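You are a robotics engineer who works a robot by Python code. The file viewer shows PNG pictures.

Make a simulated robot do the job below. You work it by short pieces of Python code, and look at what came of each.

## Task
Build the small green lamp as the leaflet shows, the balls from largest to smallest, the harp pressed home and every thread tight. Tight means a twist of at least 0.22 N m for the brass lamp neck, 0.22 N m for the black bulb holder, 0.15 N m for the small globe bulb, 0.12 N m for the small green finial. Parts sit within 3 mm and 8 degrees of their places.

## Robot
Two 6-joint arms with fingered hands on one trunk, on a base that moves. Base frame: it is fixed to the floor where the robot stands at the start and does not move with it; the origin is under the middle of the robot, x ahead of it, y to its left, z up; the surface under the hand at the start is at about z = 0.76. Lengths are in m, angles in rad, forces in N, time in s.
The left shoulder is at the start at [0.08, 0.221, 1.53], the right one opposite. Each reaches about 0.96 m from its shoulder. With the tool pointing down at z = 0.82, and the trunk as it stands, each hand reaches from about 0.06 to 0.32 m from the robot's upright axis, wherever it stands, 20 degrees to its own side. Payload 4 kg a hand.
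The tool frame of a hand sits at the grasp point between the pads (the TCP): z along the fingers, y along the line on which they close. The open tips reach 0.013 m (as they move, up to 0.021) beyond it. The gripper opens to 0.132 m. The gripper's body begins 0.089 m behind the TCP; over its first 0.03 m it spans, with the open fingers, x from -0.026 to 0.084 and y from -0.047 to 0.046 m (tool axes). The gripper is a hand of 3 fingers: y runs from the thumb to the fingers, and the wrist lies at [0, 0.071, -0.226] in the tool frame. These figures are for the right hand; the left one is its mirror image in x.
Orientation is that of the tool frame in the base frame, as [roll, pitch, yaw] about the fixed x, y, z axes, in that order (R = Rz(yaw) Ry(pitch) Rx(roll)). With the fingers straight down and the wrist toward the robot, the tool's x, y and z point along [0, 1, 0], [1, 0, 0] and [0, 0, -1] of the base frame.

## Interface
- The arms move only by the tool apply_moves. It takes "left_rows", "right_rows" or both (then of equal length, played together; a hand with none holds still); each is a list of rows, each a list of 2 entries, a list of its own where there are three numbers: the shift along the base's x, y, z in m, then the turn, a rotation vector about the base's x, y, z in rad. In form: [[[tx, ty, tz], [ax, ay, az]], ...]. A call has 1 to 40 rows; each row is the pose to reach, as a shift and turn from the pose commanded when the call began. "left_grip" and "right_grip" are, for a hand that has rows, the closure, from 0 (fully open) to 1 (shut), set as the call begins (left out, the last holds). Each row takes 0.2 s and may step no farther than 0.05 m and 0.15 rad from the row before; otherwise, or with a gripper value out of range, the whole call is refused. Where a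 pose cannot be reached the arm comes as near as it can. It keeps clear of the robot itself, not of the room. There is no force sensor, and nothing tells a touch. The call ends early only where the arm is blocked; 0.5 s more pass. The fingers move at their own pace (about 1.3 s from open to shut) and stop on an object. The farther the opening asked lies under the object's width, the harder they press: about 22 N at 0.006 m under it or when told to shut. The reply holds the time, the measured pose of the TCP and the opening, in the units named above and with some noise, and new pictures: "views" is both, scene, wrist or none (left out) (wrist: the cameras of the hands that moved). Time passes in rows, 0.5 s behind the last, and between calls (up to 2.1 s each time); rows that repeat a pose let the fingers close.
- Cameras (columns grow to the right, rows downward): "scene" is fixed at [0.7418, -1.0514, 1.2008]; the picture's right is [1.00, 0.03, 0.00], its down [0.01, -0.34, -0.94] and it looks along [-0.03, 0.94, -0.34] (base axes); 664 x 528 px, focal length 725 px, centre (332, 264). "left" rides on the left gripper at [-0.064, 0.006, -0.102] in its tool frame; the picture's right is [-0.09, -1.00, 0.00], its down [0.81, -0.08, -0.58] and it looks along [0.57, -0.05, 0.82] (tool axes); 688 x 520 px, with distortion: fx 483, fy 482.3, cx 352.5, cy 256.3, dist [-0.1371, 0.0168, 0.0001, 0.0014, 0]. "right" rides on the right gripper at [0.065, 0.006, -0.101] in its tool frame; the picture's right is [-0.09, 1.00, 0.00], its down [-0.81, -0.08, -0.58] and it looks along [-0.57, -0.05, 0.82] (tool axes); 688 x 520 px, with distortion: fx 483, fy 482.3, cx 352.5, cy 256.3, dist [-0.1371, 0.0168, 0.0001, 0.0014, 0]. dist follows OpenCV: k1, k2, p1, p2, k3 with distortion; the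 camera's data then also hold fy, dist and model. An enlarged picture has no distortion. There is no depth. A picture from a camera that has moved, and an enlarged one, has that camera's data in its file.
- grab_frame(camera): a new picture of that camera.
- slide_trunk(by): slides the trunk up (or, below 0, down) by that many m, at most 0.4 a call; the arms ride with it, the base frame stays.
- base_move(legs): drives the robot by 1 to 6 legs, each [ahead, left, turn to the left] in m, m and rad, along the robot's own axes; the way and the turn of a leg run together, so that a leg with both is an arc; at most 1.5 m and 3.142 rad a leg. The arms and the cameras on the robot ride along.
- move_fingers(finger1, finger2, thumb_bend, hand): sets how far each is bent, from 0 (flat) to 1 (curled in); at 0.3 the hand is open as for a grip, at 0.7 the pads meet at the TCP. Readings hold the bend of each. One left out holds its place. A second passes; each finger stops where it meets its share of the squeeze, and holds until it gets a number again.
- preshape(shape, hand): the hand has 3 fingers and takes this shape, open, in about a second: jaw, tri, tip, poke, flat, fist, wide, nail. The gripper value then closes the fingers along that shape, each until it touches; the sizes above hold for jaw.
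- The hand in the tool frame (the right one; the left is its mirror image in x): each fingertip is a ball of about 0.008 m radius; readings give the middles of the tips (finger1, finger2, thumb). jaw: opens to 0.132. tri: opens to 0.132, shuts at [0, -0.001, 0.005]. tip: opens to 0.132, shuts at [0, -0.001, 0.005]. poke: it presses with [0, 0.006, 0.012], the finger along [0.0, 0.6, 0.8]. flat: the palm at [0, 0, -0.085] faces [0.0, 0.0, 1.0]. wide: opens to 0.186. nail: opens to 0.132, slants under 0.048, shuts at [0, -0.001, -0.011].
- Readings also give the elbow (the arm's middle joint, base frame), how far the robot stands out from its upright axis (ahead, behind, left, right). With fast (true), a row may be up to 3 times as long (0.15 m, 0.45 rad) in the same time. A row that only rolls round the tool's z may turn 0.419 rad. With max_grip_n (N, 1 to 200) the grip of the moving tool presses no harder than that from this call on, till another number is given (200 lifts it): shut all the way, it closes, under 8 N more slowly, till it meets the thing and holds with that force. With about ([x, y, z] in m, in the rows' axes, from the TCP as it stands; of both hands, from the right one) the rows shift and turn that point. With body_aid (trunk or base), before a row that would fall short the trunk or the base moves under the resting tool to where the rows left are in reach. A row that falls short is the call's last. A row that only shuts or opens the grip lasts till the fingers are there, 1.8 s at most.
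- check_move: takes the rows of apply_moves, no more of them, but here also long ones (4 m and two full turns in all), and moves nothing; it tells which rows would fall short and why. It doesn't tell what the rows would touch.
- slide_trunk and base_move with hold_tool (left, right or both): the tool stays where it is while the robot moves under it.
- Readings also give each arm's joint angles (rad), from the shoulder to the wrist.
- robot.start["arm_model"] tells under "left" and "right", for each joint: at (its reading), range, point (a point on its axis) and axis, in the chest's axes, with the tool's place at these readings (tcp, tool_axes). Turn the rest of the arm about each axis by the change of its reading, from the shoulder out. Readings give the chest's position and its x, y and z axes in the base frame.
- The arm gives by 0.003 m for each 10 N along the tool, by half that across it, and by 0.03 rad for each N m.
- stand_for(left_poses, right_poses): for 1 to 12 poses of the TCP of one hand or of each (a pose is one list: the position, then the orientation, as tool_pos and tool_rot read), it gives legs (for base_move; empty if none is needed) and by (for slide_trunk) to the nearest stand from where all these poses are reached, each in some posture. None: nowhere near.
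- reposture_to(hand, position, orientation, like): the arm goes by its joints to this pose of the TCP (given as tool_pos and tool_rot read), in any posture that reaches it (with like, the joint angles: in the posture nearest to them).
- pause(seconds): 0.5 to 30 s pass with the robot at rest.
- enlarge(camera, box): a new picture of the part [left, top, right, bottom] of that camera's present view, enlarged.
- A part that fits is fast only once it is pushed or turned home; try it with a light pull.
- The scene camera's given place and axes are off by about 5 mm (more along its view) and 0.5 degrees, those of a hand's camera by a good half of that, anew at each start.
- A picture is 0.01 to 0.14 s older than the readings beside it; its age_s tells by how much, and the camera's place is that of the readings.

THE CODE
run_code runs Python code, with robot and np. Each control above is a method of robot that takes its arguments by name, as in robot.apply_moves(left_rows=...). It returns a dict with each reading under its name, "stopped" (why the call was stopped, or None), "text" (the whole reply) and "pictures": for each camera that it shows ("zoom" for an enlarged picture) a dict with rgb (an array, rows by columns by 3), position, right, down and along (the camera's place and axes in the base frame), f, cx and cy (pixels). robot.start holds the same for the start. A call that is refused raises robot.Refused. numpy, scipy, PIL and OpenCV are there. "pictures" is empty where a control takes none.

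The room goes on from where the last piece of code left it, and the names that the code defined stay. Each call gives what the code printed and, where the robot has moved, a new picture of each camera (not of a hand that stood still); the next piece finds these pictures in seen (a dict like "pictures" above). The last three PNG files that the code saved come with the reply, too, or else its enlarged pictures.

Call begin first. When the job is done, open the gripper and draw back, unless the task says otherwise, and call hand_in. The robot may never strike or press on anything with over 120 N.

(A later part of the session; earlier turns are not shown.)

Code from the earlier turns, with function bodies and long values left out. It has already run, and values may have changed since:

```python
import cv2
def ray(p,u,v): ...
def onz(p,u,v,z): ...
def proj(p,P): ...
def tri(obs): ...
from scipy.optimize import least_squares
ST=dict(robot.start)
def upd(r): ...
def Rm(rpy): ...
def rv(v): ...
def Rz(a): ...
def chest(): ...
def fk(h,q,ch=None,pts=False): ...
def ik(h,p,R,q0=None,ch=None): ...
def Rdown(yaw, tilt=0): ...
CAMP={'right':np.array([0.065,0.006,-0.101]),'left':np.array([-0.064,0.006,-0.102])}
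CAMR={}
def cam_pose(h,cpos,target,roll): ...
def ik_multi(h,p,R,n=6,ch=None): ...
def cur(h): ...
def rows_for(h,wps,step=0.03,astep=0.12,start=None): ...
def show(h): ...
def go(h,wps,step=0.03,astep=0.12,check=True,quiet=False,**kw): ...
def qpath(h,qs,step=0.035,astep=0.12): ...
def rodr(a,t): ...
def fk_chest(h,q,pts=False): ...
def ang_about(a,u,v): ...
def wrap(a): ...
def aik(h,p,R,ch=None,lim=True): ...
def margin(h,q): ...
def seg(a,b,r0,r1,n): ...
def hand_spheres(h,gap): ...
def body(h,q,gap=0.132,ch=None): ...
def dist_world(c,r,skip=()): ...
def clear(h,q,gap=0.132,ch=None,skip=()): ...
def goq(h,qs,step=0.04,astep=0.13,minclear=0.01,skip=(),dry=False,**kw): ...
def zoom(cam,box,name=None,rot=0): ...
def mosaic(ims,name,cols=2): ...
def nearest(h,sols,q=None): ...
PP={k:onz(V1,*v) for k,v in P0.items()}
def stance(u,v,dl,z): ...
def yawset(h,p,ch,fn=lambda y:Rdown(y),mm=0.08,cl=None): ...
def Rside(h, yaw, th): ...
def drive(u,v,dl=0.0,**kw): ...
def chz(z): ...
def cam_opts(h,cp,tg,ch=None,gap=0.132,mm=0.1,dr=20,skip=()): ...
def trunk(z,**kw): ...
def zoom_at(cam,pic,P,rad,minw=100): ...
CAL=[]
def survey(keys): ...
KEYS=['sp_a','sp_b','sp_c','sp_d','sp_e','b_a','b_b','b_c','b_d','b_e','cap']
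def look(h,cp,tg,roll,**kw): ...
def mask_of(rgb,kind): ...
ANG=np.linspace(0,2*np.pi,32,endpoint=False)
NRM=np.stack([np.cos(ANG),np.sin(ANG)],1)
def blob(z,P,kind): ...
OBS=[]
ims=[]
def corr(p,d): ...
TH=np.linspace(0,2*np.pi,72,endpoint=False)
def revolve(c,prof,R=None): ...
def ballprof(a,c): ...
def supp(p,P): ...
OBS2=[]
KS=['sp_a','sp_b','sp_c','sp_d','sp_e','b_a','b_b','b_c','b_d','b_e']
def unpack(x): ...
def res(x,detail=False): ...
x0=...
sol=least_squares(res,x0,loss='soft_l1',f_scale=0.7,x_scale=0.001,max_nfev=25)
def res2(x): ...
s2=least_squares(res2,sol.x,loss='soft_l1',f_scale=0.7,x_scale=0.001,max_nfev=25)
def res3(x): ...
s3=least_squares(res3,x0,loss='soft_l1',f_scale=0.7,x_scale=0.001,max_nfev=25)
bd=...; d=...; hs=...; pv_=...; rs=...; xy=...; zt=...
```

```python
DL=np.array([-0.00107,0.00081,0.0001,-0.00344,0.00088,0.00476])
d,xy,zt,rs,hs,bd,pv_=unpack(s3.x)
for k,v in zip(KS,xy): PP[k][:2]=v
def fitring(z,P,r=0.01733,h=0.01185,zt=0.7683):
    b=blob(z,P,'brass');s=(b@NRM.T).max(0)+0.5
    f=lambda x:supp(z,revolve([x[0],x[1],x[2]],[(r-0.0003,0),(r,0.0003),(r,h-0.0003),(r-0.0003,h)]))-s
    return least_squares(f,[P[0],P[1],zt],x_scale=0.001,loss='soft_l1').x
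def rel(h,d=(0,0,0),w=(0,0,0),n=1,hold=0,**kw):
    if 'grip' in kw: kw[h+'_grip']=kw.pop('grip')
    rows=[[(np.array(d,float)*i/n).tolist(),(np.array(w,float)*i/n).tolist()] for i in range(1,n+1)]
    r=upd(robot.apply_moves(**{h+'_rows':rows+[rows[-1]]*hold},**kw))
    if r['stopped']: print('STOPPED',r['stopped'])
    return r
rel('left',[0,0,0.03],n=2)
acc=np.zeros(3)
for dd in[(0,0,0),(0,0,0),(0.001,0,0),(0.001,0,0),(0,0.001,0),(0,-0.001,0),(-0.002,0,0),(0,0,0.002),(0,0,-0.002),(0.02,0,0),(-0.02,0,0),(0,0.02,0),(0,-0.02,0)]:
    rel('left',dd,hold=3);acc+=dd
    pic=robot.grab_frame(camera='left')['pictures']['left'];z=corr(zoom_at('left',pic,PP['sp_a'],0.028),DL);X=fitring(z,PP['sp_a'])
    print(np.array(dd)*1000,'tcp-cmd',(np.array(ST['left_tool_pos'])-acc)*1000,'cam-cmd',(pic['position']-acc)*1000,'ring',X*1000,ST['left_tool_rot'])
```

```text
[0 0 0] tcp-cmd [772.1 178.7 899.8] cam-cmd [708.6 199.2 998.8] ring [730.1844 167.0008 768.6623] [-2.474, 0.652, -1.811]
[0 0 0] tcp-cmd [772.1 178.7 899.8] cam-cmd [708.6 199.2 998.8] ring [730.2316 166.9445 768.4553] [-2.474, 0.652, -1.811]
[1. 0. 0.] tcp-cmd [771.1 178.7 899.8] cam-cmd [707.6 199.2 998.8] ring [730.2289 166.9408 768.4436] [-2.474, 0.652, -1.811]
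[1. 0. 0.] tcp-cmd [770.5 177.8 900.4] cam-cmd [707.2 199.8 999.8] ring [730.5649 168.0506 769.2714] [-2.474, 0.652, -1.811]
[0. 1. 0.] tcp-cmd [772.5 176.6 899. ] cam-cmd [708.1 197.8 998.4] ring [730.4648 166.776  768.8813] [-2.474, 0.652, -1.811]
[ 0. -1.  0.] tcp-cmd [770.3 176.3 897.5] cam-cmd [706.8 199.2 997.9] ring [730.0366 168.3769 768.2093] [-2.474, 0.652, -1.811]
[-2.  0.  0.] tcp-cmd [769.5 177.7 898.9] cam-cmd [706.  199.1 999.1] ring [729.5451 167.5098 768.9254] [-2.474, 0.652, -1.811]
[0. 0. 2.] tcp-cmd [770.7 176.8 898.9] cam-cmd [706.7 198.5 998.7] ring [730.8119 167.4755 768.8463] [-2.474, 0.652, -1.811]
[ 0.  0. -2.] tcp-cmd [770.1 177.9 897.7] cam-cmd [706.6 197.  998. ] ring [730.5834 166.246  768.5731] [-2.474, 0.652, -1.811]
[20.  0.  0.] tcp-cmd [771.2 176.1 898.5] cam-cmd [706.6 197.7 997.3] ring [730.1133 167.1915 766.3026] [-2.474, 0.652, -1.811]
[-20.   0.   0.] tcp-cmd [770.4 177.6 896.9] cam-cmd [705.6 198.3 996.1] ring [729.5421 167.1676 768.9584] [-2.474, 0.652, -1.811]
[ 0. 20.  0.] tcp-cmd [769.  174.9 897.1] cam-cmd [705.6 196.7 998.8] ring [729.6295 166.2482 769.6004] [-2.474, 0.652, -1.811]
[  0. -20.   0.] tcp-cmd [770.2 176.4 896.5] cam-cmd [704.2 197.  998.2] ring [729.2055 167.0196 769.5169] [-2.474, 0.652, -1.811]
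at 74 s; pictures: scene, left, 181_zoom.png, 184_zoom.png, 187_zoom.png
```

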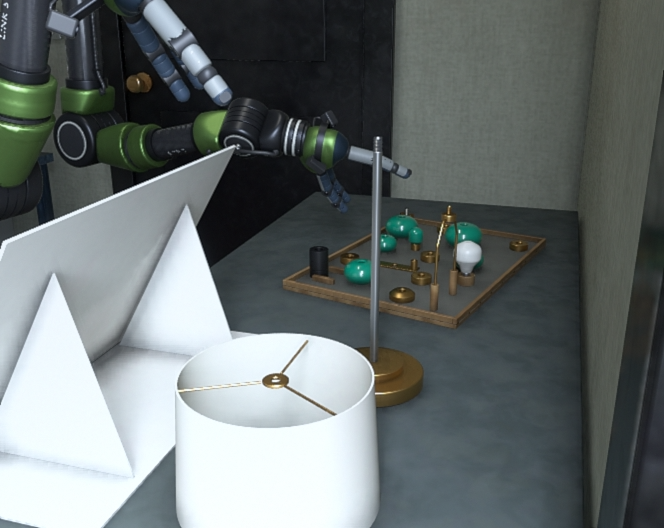

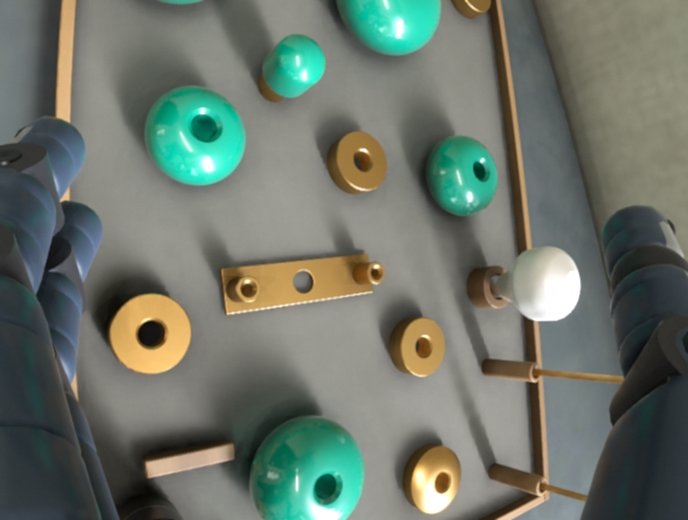

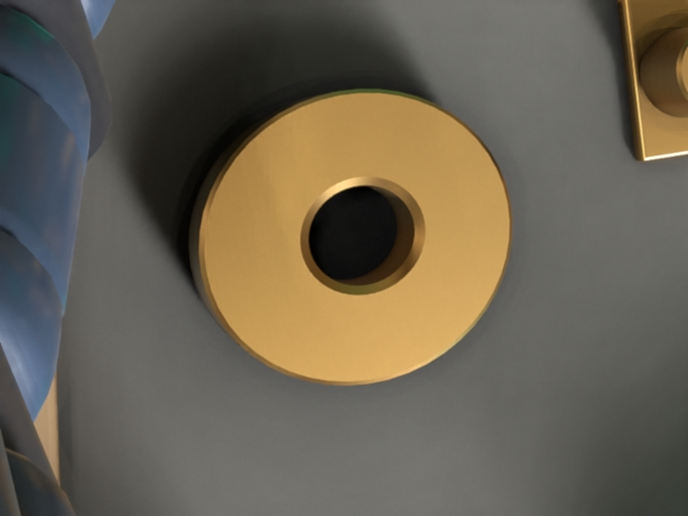

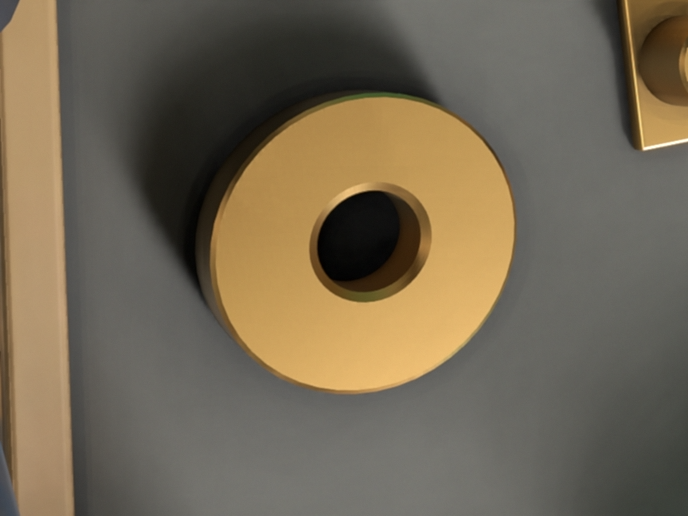

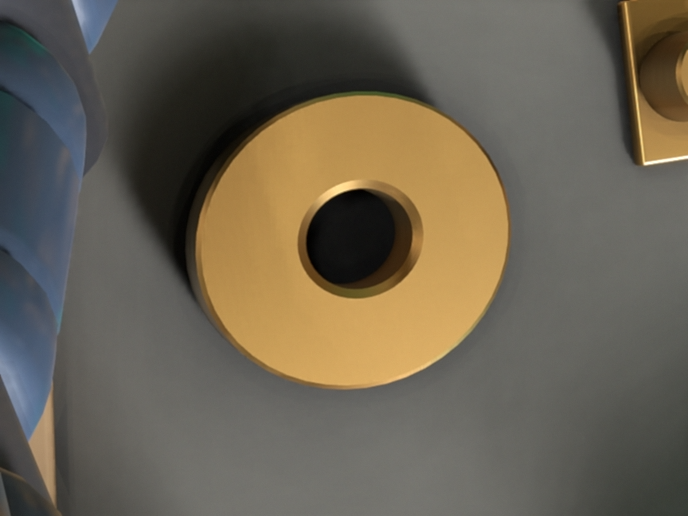

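```python
ch0=chest();acc=np.zeros(3);base=None
def meas():
    pic=robot.grab_frame(camera='left')['pictures']['left'];z=corr(zoom_at('left',pic,PP['sp_a'],0.028),DL);X=fitring(z,PP['sp_a'])
    return z['position']-X,fk('left',ST['left_joint angles'],ch0)[0]
b0,f0=meas();print(ST['chest position'],ST['trunk travel left (down, up)'])
def hop(h,d,up=0.006,hold=2):
    d=np.array(d,float);rows=[[(d+[0,0,up]).tolist(),[0,0,0]]]*2+[[d.tolist(),[0,0,0]]]*(1+hold)
    return upd(robot.apply_moves(**{h+'_rows':rows}))
for mode,dd in[(0,(0,0,0)),(0,(0.0005,0,0)),(0,(0.0005,0,0)),(0,(0.001,0,0)),(0,(-0.001,0,0)),(0,(-0.001,0,0)),(0,(0,0.001,0)),(0,(0,0.001,0)),(0,(0,-0.001,0)),(0,(0,-0.001,0)),(1,(0,0,0)),(1,(0,0,0)),(1,(0.0005,0,0)),(1,(0,0.0005,0)),(1,(-0.001,0,0)),(1,(0,-0.001,0)),(1,(0,0,0))]:
    if mode: hop('left',dd)
    else: rel('left',dd,hold=3)
    acc+=dd;b,f=meas()
    print(mode,'cmd',acc*1000,'true',np.round((b-b0)*1000,2),'fk',np.round((f-f0)*1000,2),ST['chest position'],ST['left_joint angles'])
```

```text
[0.1429, 0.0861, 1.3413] [-0.592, 0.248]
0 cmd [0. 0. 0.] true [-0.15 -0.17 -0.17] fk [0.02 0.07 0.06] [0.1428, 0.0862, 1.3413] [-0.164, -0.185, 0.0, 1.981, 2.423, 0.508, 0.045]
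0 cmd [0.5 0.  0. ] true [-0.33  0.39  0.18] fk [0.28 0.78 0.91] [0.1428, 0.0862, 1.3413] [-0.162, -0.185, 0.0, 1.983, 2.426, 0.508, 0.042]
0 cmd [1. 0. 0.] true [0.49 0.06 0.28] fk [0.72 0.63 0.43] [0.1428, 0.0862, 1.3413] [-0.162, -0.183, 0.0, 1.981, 2.428, 0.51, 0.04]
0 cmd [2. 0. 0.] true [2.51 0.71 0.61] fk [2.16 0.79 0.73] [0.1428, 0.0862, 1.3413] [-0.159, -0.18, 0.0, 1.979, 2.436, 0.508, 0.031]
0 cmd [1. 0. 0.] true [2.08 1.17 1.1 ] fk [2.45 1.64 1.7 ] [0.1429, 0.0862, 1.3413] [-0.157, -0.18, 0.0, 1.981, 2.438, 0.508, 0.028]
0 cmd [0. 0. 0.] true [0.31 1.04 0.95] fk [0.3  0.75 1.01] [0.1428, 0.0862, 1.3413] [-0.161, -0.185, 0.0, 1.984, 2.433, 0.508, 0.035]
0 cmd [0. 1. 0.] true [0.13 2.26 0.66] fk [0.46 3.31 0.52] [0.1428, 0.0862, 1.3413] [-0.155, -0.187, 0.0, 1.984, 2.436, 0.504, 0.031]
0 cmd [0. 2. 0.] true [0.16 3.38 0.72] fk [1.32 2.78 1.23] [0.1428, 0.0862, 1.3413] [-0.154, -0.185, 0.0, 1.984, 2.442, 0.503, 0.026]
0 cmd [0. 1. 0.] true [0.48 1.54 0.42] fk [1.   1.99 0.97] [0.1429, 0.0862, 1.3413] [-0.157, -0.185, 0.0, 1.983, 2.436, 0.504, 0.031]
0 cmd [0. 0. 0.] true [ 0.19  0.23 -0.26] fk [0.42 0.88 0.06] [0.1428, 0.0862, 1.3413] [-0.161, -0.185, 0.0, 1.981, 2.428, 0.506, 0.04]
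1 cmd [0. 0. 0.] true [1.06 0.65 1.19] fk [0.8  0.56 1.04] [0.1429, 0.0862, 1.3413] [-0.161, -0.183, 0.0, 1.983, 2.435, 0.51, 0.033]
1 cmd [0. 0. 0.] true [1.36 1.72 0.09] fk [1.92 2.29 0.89] [0.1428, 0.0862, 1.3413] [-0.155, -0.183, 0.0, 1.981, 2.438, 0.503, 0.03]
1 cmd [0.5 0.  0. ] true [ 1.19  1.   -0.57] fk [ 1.78  1.1  -0.26] [0.1428, 0.0862, 1.3413] [-0.159, -0.182, 0.0, 1.977, 2.429, 0.504, 0.038]
1 cmd [0.5 0.5 0. ] true [ 1.59  1.52 -0.31] fk [1.7  1.71 0.15] [0.1429, 0.0862, 1.3413] [-0.157, -0.183, 0.0, 1.979, 2.433, 0.503, 0.035]
1 cmd [-0.5  0.5  0. ] true [-0.    1.88  0.71] fk [0.   2.42 0.04] [0.1429, 0.0862, 1.3413] [-0.157, -0.187, 0.0, 1.984, 2.438, 0.506, 0.03]
1 cmd [-0.5 -0.5  0. ] true [1.02 1.12 1.51] fk [1.2  1.   1.68] [0.1428, 0.0862, 1.3413] [-0.159, -0.183, 0.0, 1.984, 2.438, 0.508, 0.03]
1 cmd [-0.5 -0.5  0. ] true [1.25 1.82 2.37] fk [1.65 1.83 2.71] [0.1429, 0.0862, 1.3413] [-0.157, -0.182, 0.0, 1.986, 2.443, 0.51, 0.023]
at 91 s; pictures: scene, 235_zoom.png, 238_zoom.png, 241_zoom.png
```

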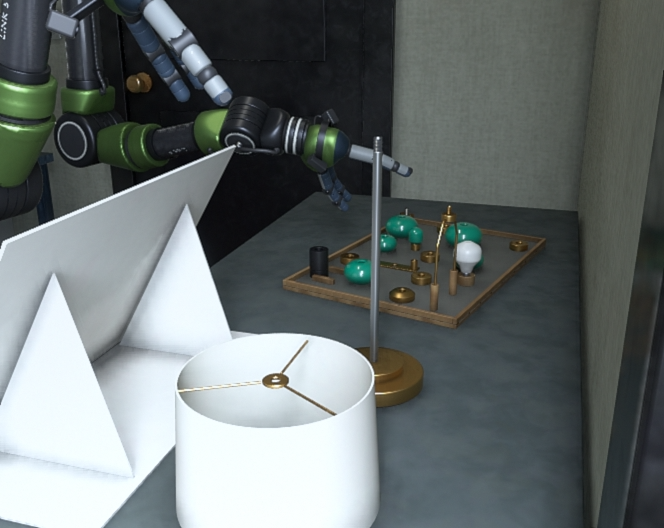

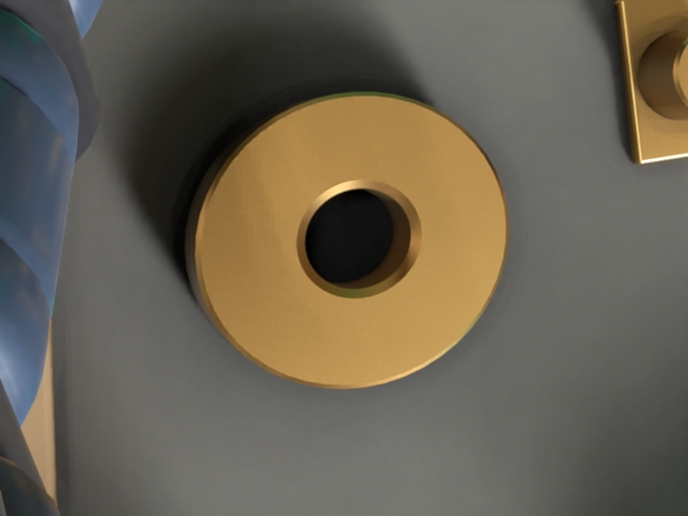

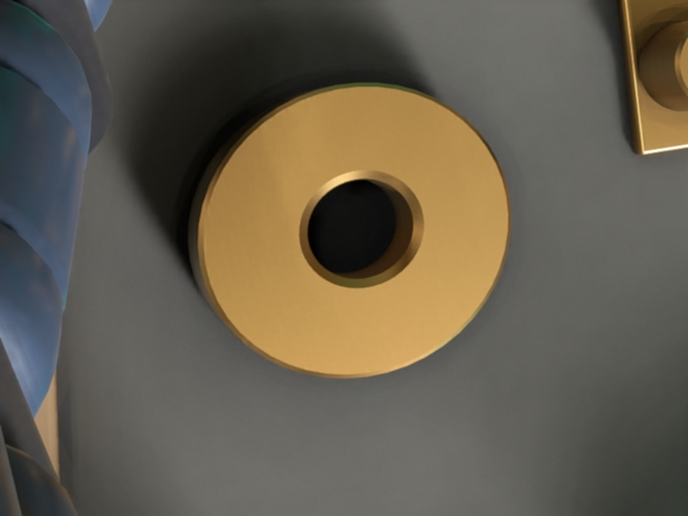

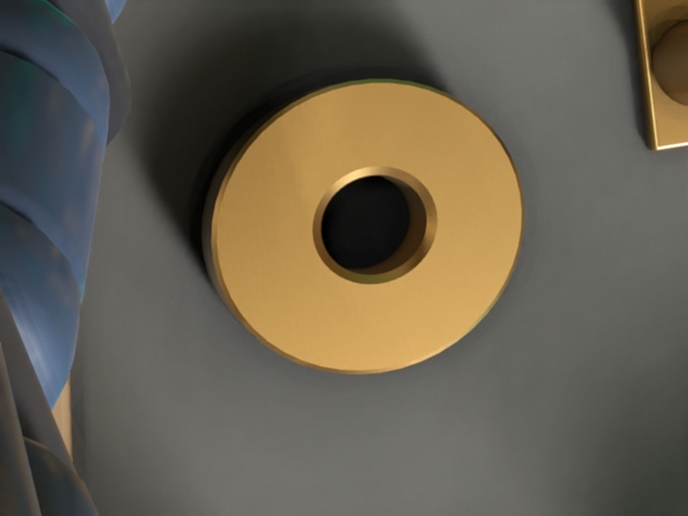

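```python
def goto(h,p,R,via=None,branch=None,**kw):
    s=aik(h,np.array(p,float),R)
    if branch: s=[q for q in s if np.sign(q[5])==branch]
    assert s,'no ik'
    return goq(h,(via or [])+[nearest(h,s)],**kw)
for y in(100,120,140,150,160):
    for q in aik('left',[0.78,-0.08,0.96],Rside('left',np.radians(y),0.42)): print(y,q,clear('left',q,0.06))
```

```text
100 [-0.1562  0.8308  0.      0.9904  0.786  -1.6358  2.4684] (0.077, 'harp')
100 [-0.1562  0.8308  0.      0.9904 -2.3556  1.6358 -0.6732] (0.077, 'harp')
120 [-0.1475  0.6982  0.      1.2359  0.6807 -1.5008  2.784 ] (0.089, 'harp')
120 [-0.1475  0.6982  0.      1.2359 -2.4609  1.5008 -0.3576] (0.089, 'harp')
140 [-0.1624  0.5873  0.      1.4329 -2.649   1.386  -0.0298] (0.083, 'harp')
150 [-0.1797  0.5409  0.      1.513   0.3704 -1.3448 -2.9982] (0.078, 'harp')
150 [-0.1797  0.5409  0.      1.513  -2.7712  1.3449  0.1434] (0.078, 'harp')
160 [-0.2037  0.5015  0.      1.5796  0.2327 -1.319  -2.8186] (0.073, 'harp')
at 91 s; pictures: none, as the robot has not moved
```

```python
r=goq('left',[[-0.15,0.2,0,1.9,1.5,-0.0,0.5],[-0.15,0.4,0,1.75,0.5,-0.6,1.8],[-0.1562,0.8308,0,0.9904,0.786,-1.6358,2.4684]],dry=True)
r=goq('left',[[-0.15,0.2,0,1.9,1.5,0.6,0.0],[-0.15,0.4,0,1.75,-0.5,0.6,0.0],[-0.1475,0.6982,0,1.2359,-2.4609,1.5008,-0.3576]],dry=True)
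r=goq('left',[[-0.15,0.3,0,1.8,1.0,0.5,0.0],[-0.15,0.4,0,1.7,-1.5,0.5,-0.3],[-0.1562,0.8308,0,0.9904,-2.3556,1.6358,-0.6732]],dry=True)
Q=qpath('left',[[-0.15,0.3,0,1.8,1.0,0.5,0.0],[-0.15,0.4,0,1.7,-1.5,0.5,-0.3],[-0.1562,0.8308,0,0.9904,-2.3556,1.6358,-0.6732]])
def armdist(qL,qR,ch=None):
    a,ra=body('left',qL,ST['left_finger_gap'],ch);b,rb=body('right',qR,ST['right_finger_gap'],ch)
    return (np.linalg.norm(a[:,None]-b[None],axis=2)-ra[:,None]-rb[None]).min()
print([round(armdist(q,ST['right_joint angles']),3) for q in Q])
print([np.round(fk('left',q)[0],2) for q in Q[::3]])
```

```text
rows 30 clear (0.028, 'harp') margin 0.371
rows 44 clear (0.032, 'rod') margin 0.401
rows 47 clear (0.046, 'rod') margin 0.371
[np.float64(0.312), np.float64(0.312), np.float64(0.312), np.float64(0.312), np.float64(0.309), np.float64(0.304), np.float64(0.3), np.float64(0.296), np.float64(0.293), np.float64(0.291), np.float64(0.289), np.float64(0.288), np.float64(0.288), np.float64(0.288), np.float64(0.288), np.float64(0.288), np.float64(0.288), np.float64(0.288), np.float64(0.288), np.float64(0.288), np.float64(0.288), np.float64(0.288), np.float64(0.284), np.float64(0.276), np.float64(0.269), np.float64(0.263), np.float64(0.259), np.float64(0.247), np.float64(0.234), np.float64(0.218), np.float64(0.2), np.float64(0.185), np.float64(0.173), np.float64(0.165), np.float64(0.159), np.float64(0.158), np.float64(0.157), np.float64(0.15), np.float64(0.149), np.float64(0.153), np.float64(0.162), np.float64(0.174), np.float64(0.188), np.float64(0.204), np.float64(0.221), np.float64(0.237), np.float64(0.241), np.float64(0.245), np.float64(0.249), np.float64(0.254), np.float64(0.259)]
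[array([0.78, 0.19, 0.93]), array([0.82, 0.21, 1.01]), array([0.84, 0.22, 1.11]), array([0.84, 0.21, 1.2 ]), array([0.83, 0.19, 1.3 ]), array([0.8 , 0.16, 1.34]), array([0.76, 0.12, 1.36]), array([0.74, 0.07, 1.38]), array([0.72, 0.01, 1.37]), array([ 0.72, -0.05,  1.35]), array([ 0.72, -0.1 ,  1.31]), array([ 0.74, -0.13,  1.27]), array([ 0.77, -0.15,  1.22]), array([ 0.78, -0.18,  1.15]), array([ 0.79, -0.18,  1.08]), array([ 0.79, -0.16,  1.02]), array([ 0.78, -0.12,  0.97])]
at 91 s; pictures: none, as the robot has not moved
```

```python
qt=aik('left',[0.78,-0.10,0.97],Rside('left',np.radians(170),0.42));print(qt)
qt=[q for q in qt if q[5]<0][0]
qs=[[-0.1,0.3,0,1.8,1.5,0.35,0.0],[-0.1,0.3,0,1.8,0.3,-0.35,0.0],[-0.1,0.4,0,1.8,0.1,-0.9,-2.5],qt]
Q=qpath('left',qs);print(min(armdist(q,ST['right_joint angles']) for q in Q))
r=goq('left',qs,minclear=0.03,grip=0.6)
pic=robot.grab_frame(camera='scene')['pictures']['scene']
p,R=cur('left');zs=zoom_at('scene',pic,p+R@[0,0,-0.1],0.15)
im=zs['rgb'].copy();c,rr=hand_spheres('left',ST['left_finger_gap']);C=p+c@R.T
for cc,r_ in zip(C,rr):
    uv=proj(zs,cc);cv2.circle(im,tuple(int(x) for x in uv),int(r_*zs['f']/((cc-zs['position'])@zs['along'])),(255,0,0),1)
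mosaic([zs['rgb'],im],'m1.png')
```

```text
[array([-0.2667,  0.506 ,  0.    ,  1.6038,  0.0593, -1.3175, -2.6045])]
0.22234342619298592
rows 48 clear (0.066, 'b_b') margin 0.398
left pos [ 0.7846 -0.1019  0.97  ] rot [-3.139 -0.416 -1.742] gap 0.0526 q [-0.272  0.51   0.     1.607  0.049 -1.321 -2.601] t 101.6
at 102 s; pictures: scene, left, m1.png
```

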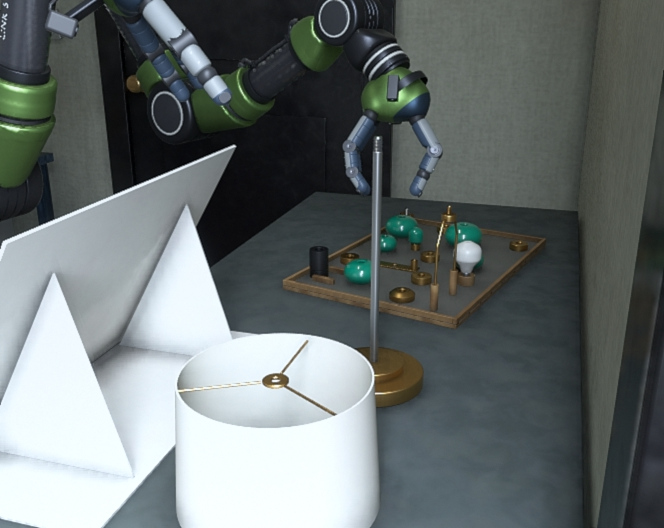

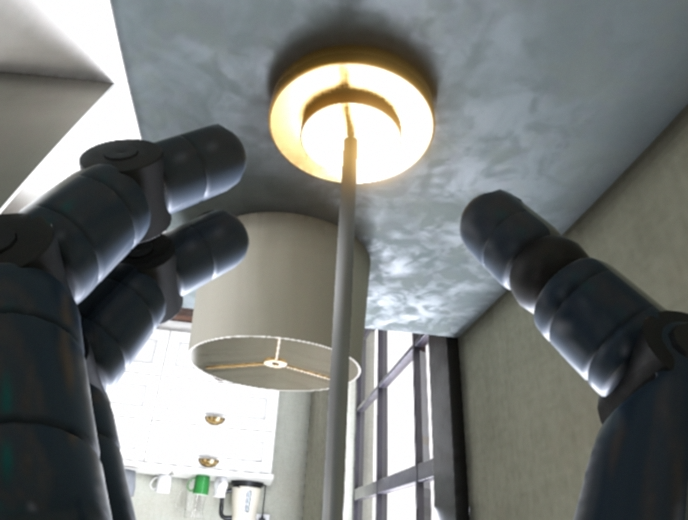

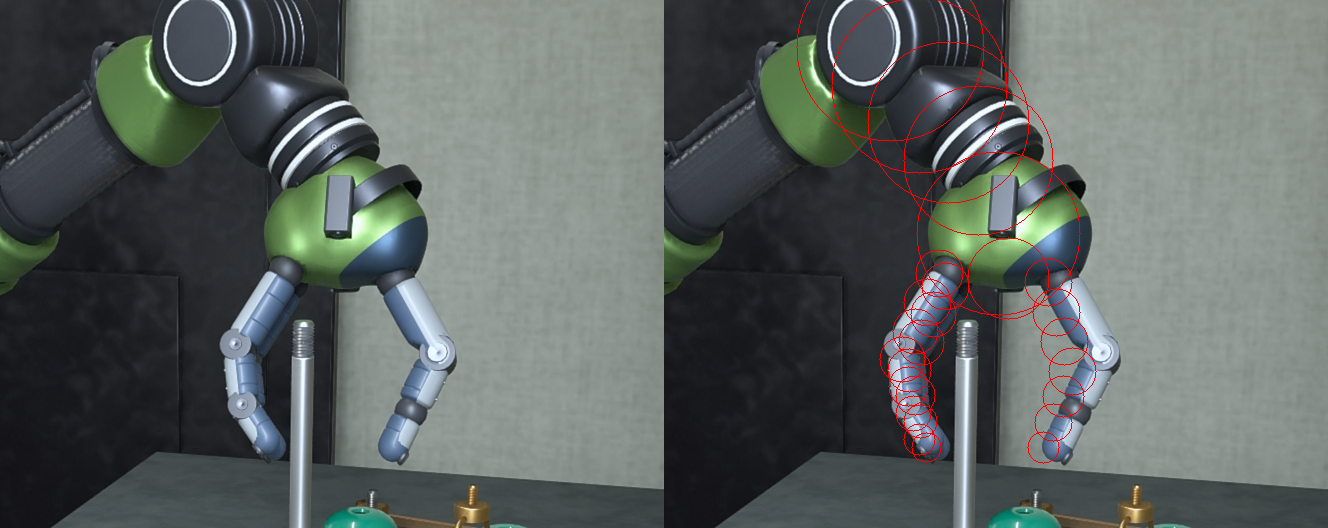

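```python
picR=robot.grab_frame(camera='right')['pictures']['right']
zr=zoom_at('right',picR,p+R@[0,0,-0.1],0.15)
ROD=np.array([0.767,-0.253,1.04])
z1=zoom_at('right',picR,ROD,0.02);z2=zoom_at('scene',pic,ROD,0.03,minw=60)
mosaic([picR['rgb'],np.rot90(zr['rgb'],2),np.rot90(z1['rgb'],2),z2['rgb']],'m1.png')
```

```text
at 102 s; pictures: m1.png
```

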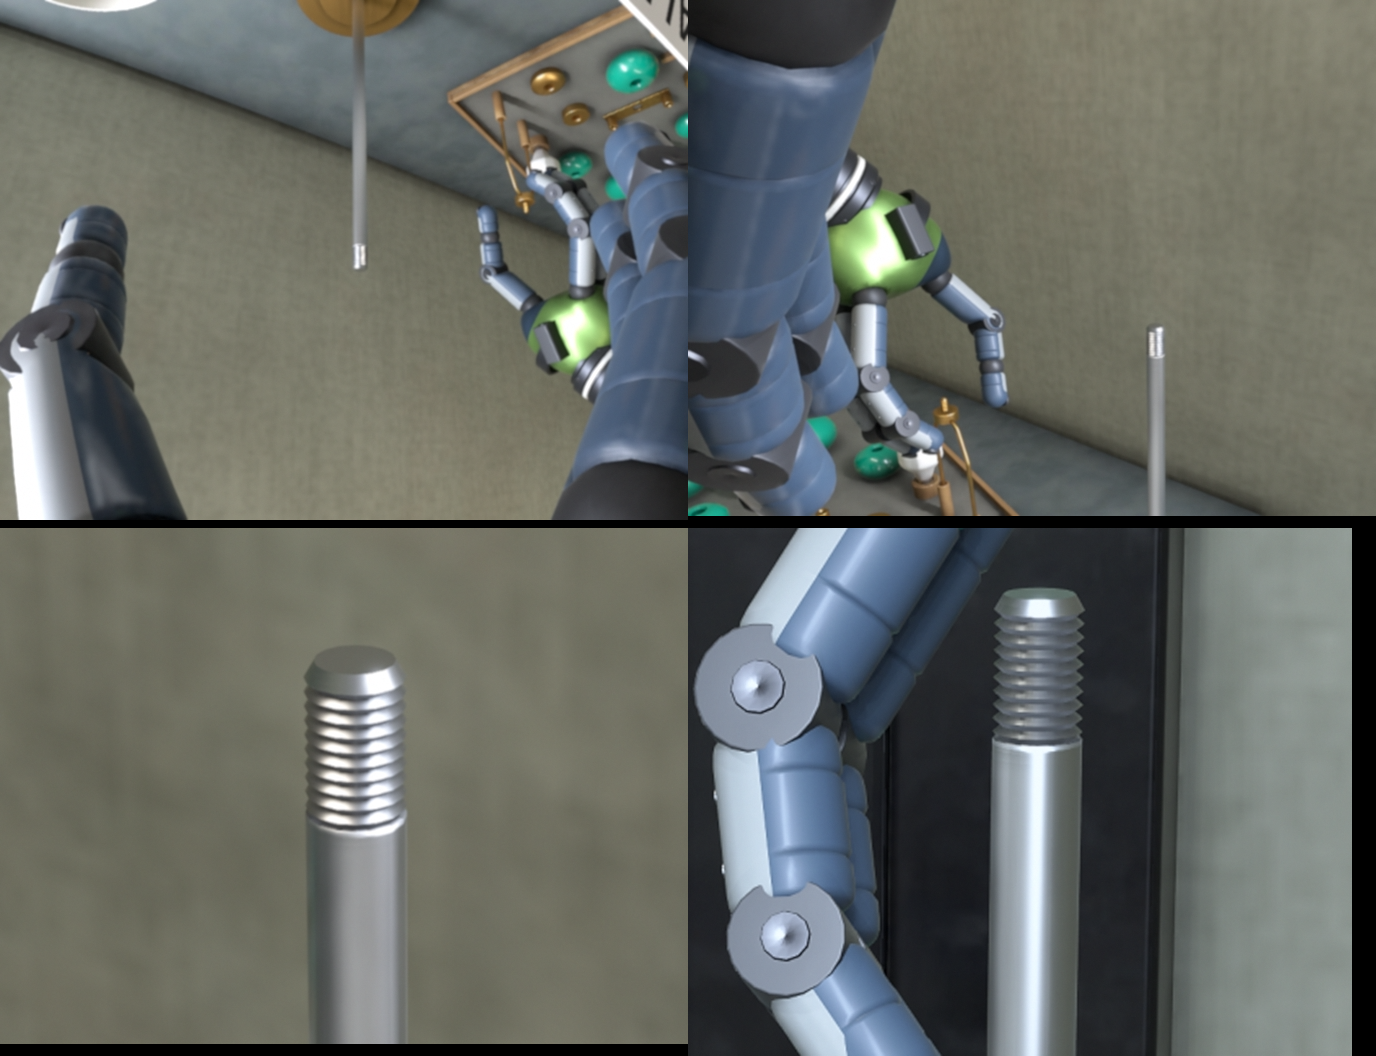

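View /workdir/runs/start0/m1.png

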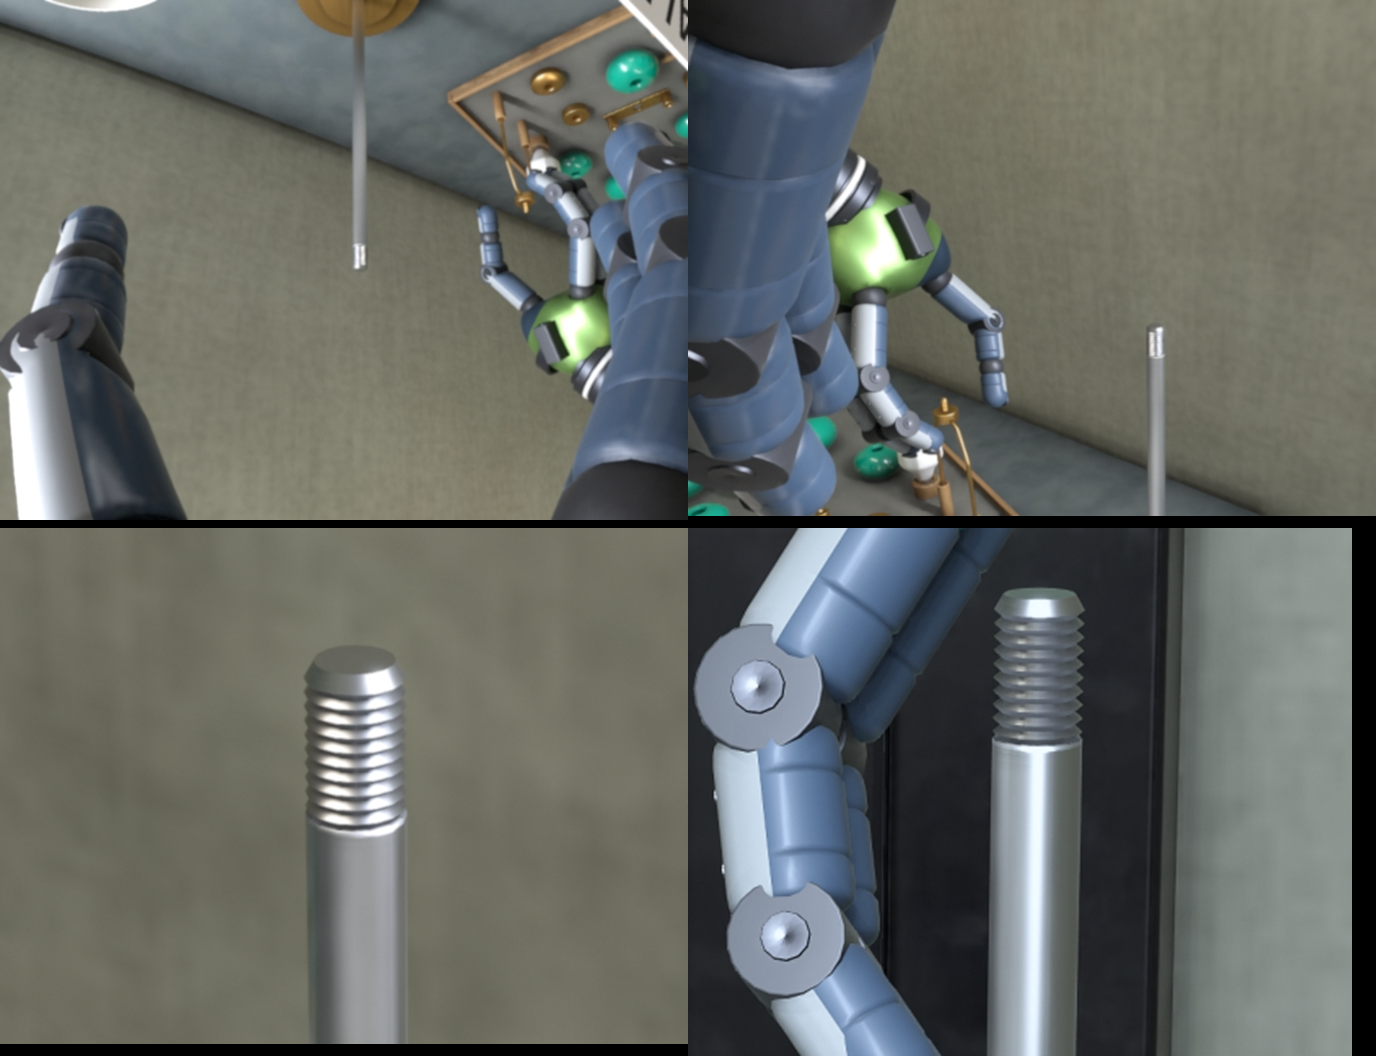

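```python
RV=[]
def rodview():
    upd(robot.pause(seconds=0.5))
    pic=robot.grab_frame(camera='left')['pictures']['left']
    RV.append(dict(pic=pic,top=zoom_at('left',pic,ROD,0.02),foot=zoom_at('left',pic,[0.767,-0.253,0.785],0.07),pose=cur('left')))
goto('left',[0.785,-0.14,1.06],Rside('left',np.radians(170),0.42),branch=-1,grip=0.0);rodview()
for cp,tg in[([0.67,-0.16,1.16],[0.767,-0.253,0.98]),([0.87,-0.14,1.16],[0.767,-0.253,0.98])]:
    o=[x for x in cam_opts('left',cp,tg) if x[2][5]<0 and x[2][6]<0 and x[3][0]>0.025 and armdist(x[2],ST['right_joint angles'])>0.03]
    for x in o: print(*x,armdist(x[2],ST['right_joint angles']))
    print()
```

```text
rows 3 clear (0.092, 'board') margin 0.418
left pos [ 0.7902 -0.141   1.0546] rot [ 3.136 -0.424 -1.74 ] gap 0.131 q [-0.321  0.681  0.     1.585  0.019 -1.47  -2.548] t 102.8
at 103 s; pictures: scene, left, 255_zoom.png, 256_zoom.png
```

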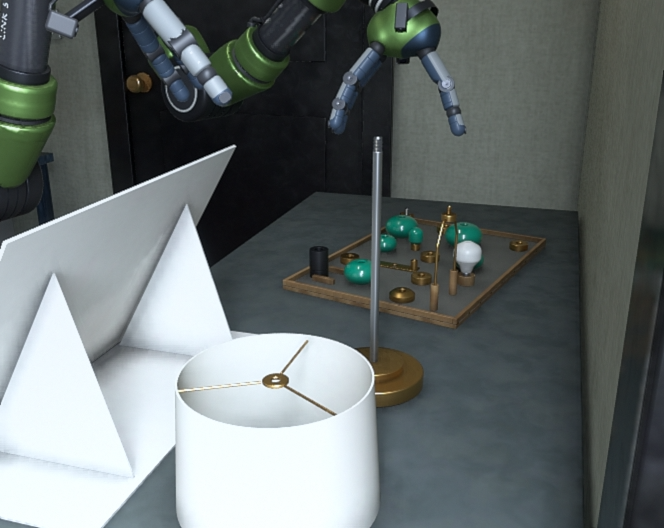

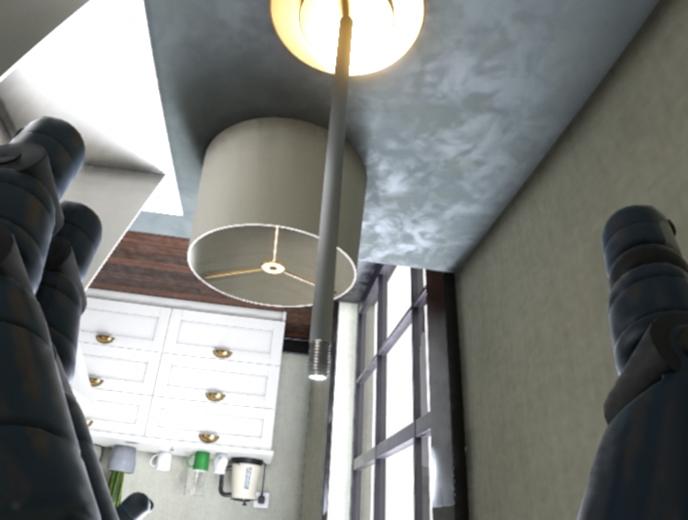

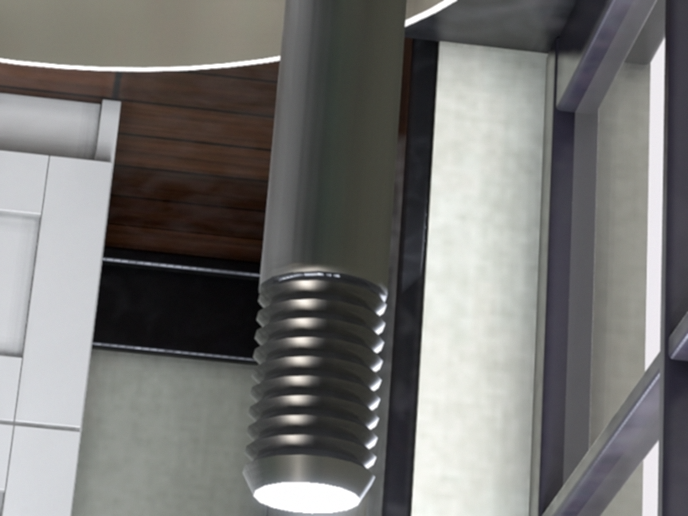

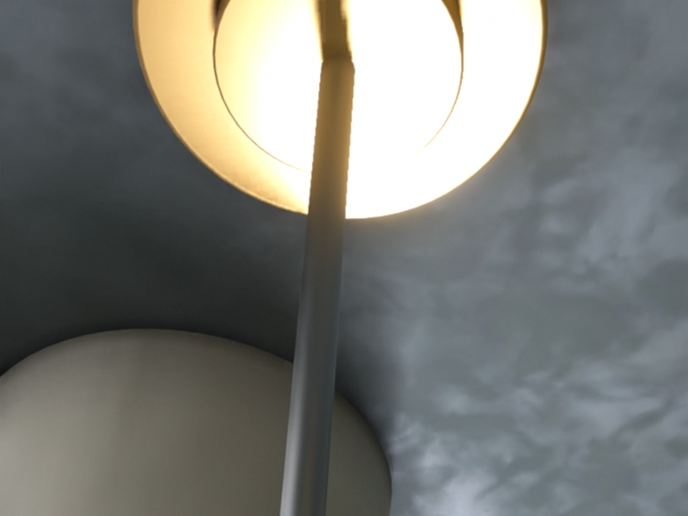

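```python
ROD=np.array([0.767,-0.253,1.046])
def aimpose(R,dist,tg=ROD,h='left'):
    return np.array(tg)-R@(CAMP[h]+CAMR[h][:,2]*dist)
for yaw,th,dist in[(215,0.42,0.2),(190,0.0,0.2),(160,0.5,0.18)]:
    R=Rside('left',np.radians(yaw),th);p=aimpose(R,dist);s=[q for q in aik('left',p,R) if q[5]<0 and q[6]<0]
    print(yaw,p,s,[(clear('left',q),armdist(q,ST['right_joint angles'])) for q in s])
    if s and margin('left',s[0])>0.05 and armdist(s[0],ST['right_joint angles'])>0.03:
        goq('left',[s[0]],minclear=0.025);rodview()
mosaic([v['top']['rgb'] for v in RV],'m1.png',2)
```

```text
215 [ 0.7226 -0.1974  1.082 ] [array([-0.6386,  0.7185,  0.    ,  1.5942, -0.7012, -1.7967, -1.805 ])] [((0.075, 'board'), np.float64(0.0718509292194192))]
rows 7 clear (0.071, 'board') margin 0.21
left pos [ 0.7249 -0.1993  1.0807] rot [ 3.137 -0.421 -0.964] gap 0.132 q [-0.641  0.717  0.     1.602 -0.698 -1.798 -1.808] t 105.4
190 [ 0.7539 -0.2043  1.1078] [array([-0.5987,  1.0023,  0.    ,  1.1662, -0.6013, -1.7408, -2.3241])] [((0.091, 'rod'), np.float64(0.0991022044269908))]
rows 5 clear (0.077, 'board') margin 0.221
left pos [ 0.7586 -0.2036  1.1042] rot [-3.141  0.001 -1.396] gap 0.132 q [-0.599  0.997  0.     1.173 -0.606 -1.742 -2.325] t 107.5
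160 [ 0.7829 -0.1993  1.0673] [array([-0.3524,  0.7762,  0.    ,  1.4039,  0.1783, -1.3637, -2.6327])] [((0.077, 'rod'), np.float64(0.14127908872803813))]
rows 6 clear (0.074, 'rod') margin 0.328
left pos [ 0.7863 -0.2037  1.0637] rot [ 3.137 -0.497 -1.914] gap 0.132 q [-0.36   0.778  0.     1.396  0.169 -1.36  -2.627] t 109.8
at 110 s; pictures: scene, left, m1.png
```

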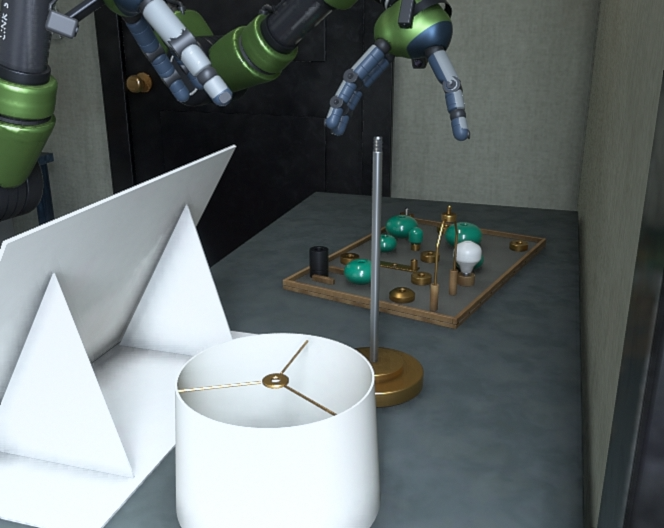

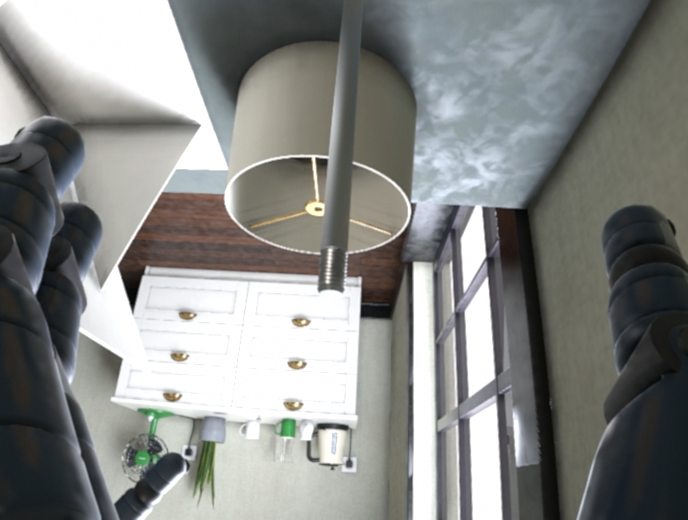

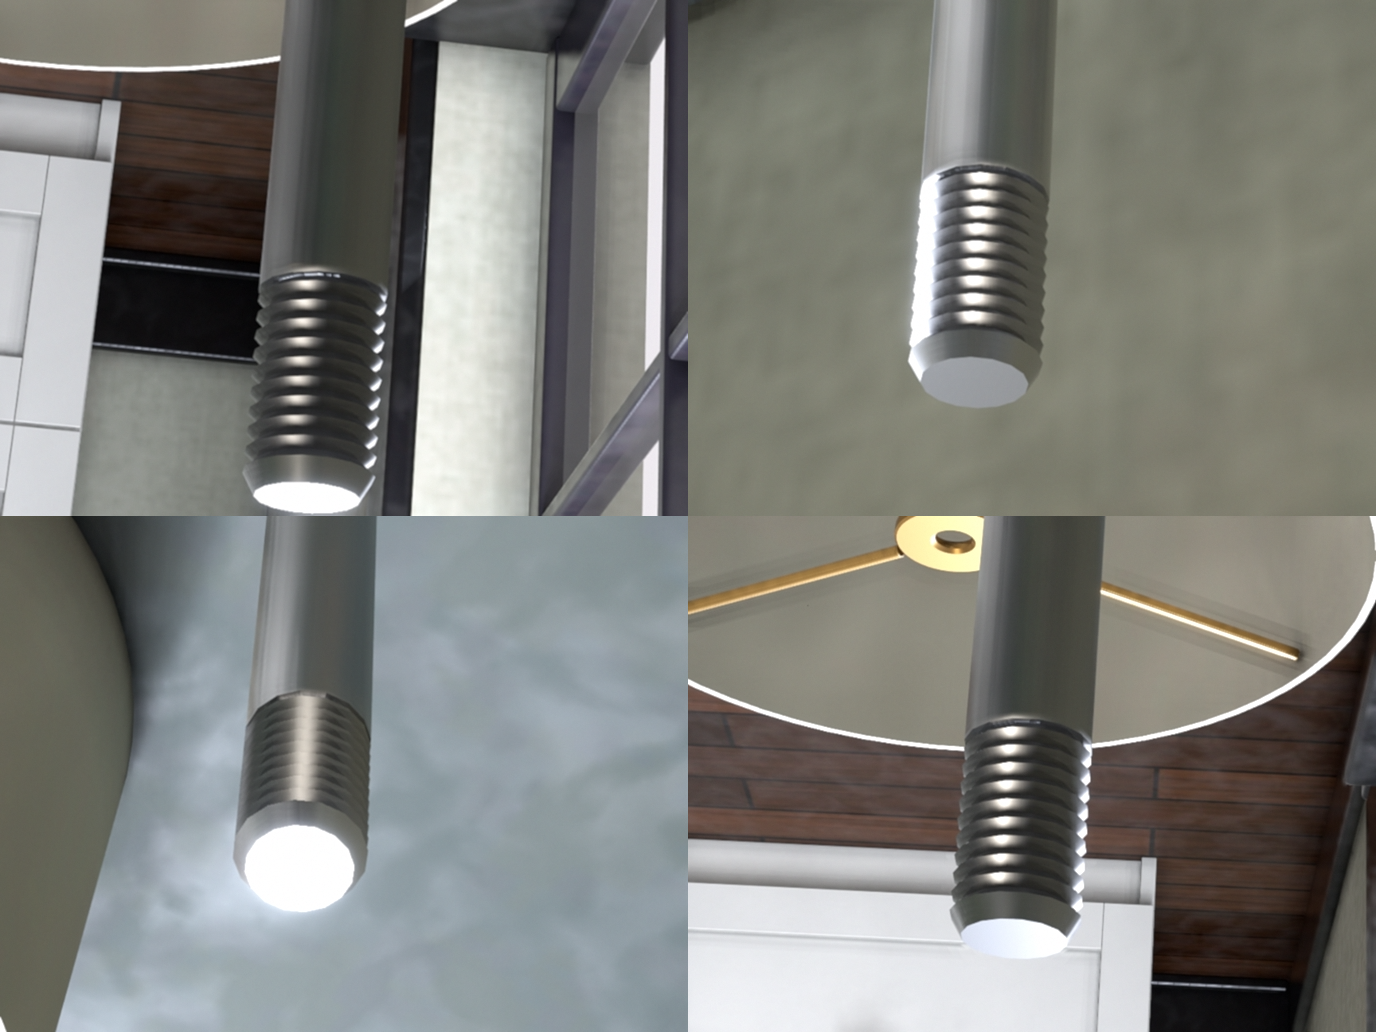

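```python
ob=[(corr(v['top'],DL),*uv) for v,uv in zip(RV,[(306.5,497),(287,382),(299.5,352),(327,422)])]
ROD,e=tri(ob);print(ROD,e*1000,[round(w/o[0]['f']*((ROD-o[0]['position'])@o[0]['along'])*1000,2) for o,w in zip(ob,(132,134,134,131))])
print('with others',tri(ob+[(z1,333,384)]),tri(ob+[(z2,352,66)]))
for k in PP: PP[k][2]={'s':0.7742,'b':0.785}.get(k[0],PP[k][2]) if k[:2] in('sp','b_') else PP[k][2]
pic=robot.grab_frame(camera='scene')['pictures']['scene'];picR=robot.grab_frame(camera='right')['pictures']['right']
ims=[];OS=[]
for cam,pc in(('scene',pic),('right',picR)):
    for k in('sp_a','sp_b','sp_e','sp_c','cap'):
        z=zoom_at(cam,pc,PP[k],0.03,minw=80)
        if z is None: continue
        im=z['rgb'].copy()
        for uv in proj(z,revolve([*PP[k][:2],0.7683],[(0.0173,0.0118)])): cv2.circle(im,(int(uv[0]),int(uv[1])),1,(255,0,0),-1)
        cv2.putText(im,cam+k,(10,40),0,1.2,(255,255,0),2);ims.append(im);OS.append((cam,k,z))
mosaic(ims,'m1.png',3)
```

```text
[ 0.7637 -0.256   1.0594] [0.8518 0.7053 0.9764 0.7927] [np.float64(10.16), np.float64(10.16), np.float64(9.99), np.float64(10.09)]
with others (array([ 0.7634, -0.2567,  1.0581]), array([0.0018, 0.0004, 0.0008, 0.0014, 0.003 ])) (array([ 0.7648, -0.2548,  1.0605]), array([0.0007, 0.0025, 0.0018, 0.0002, 0.0046]))
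at 110 s; pictures: none, as the robot has not moved
```

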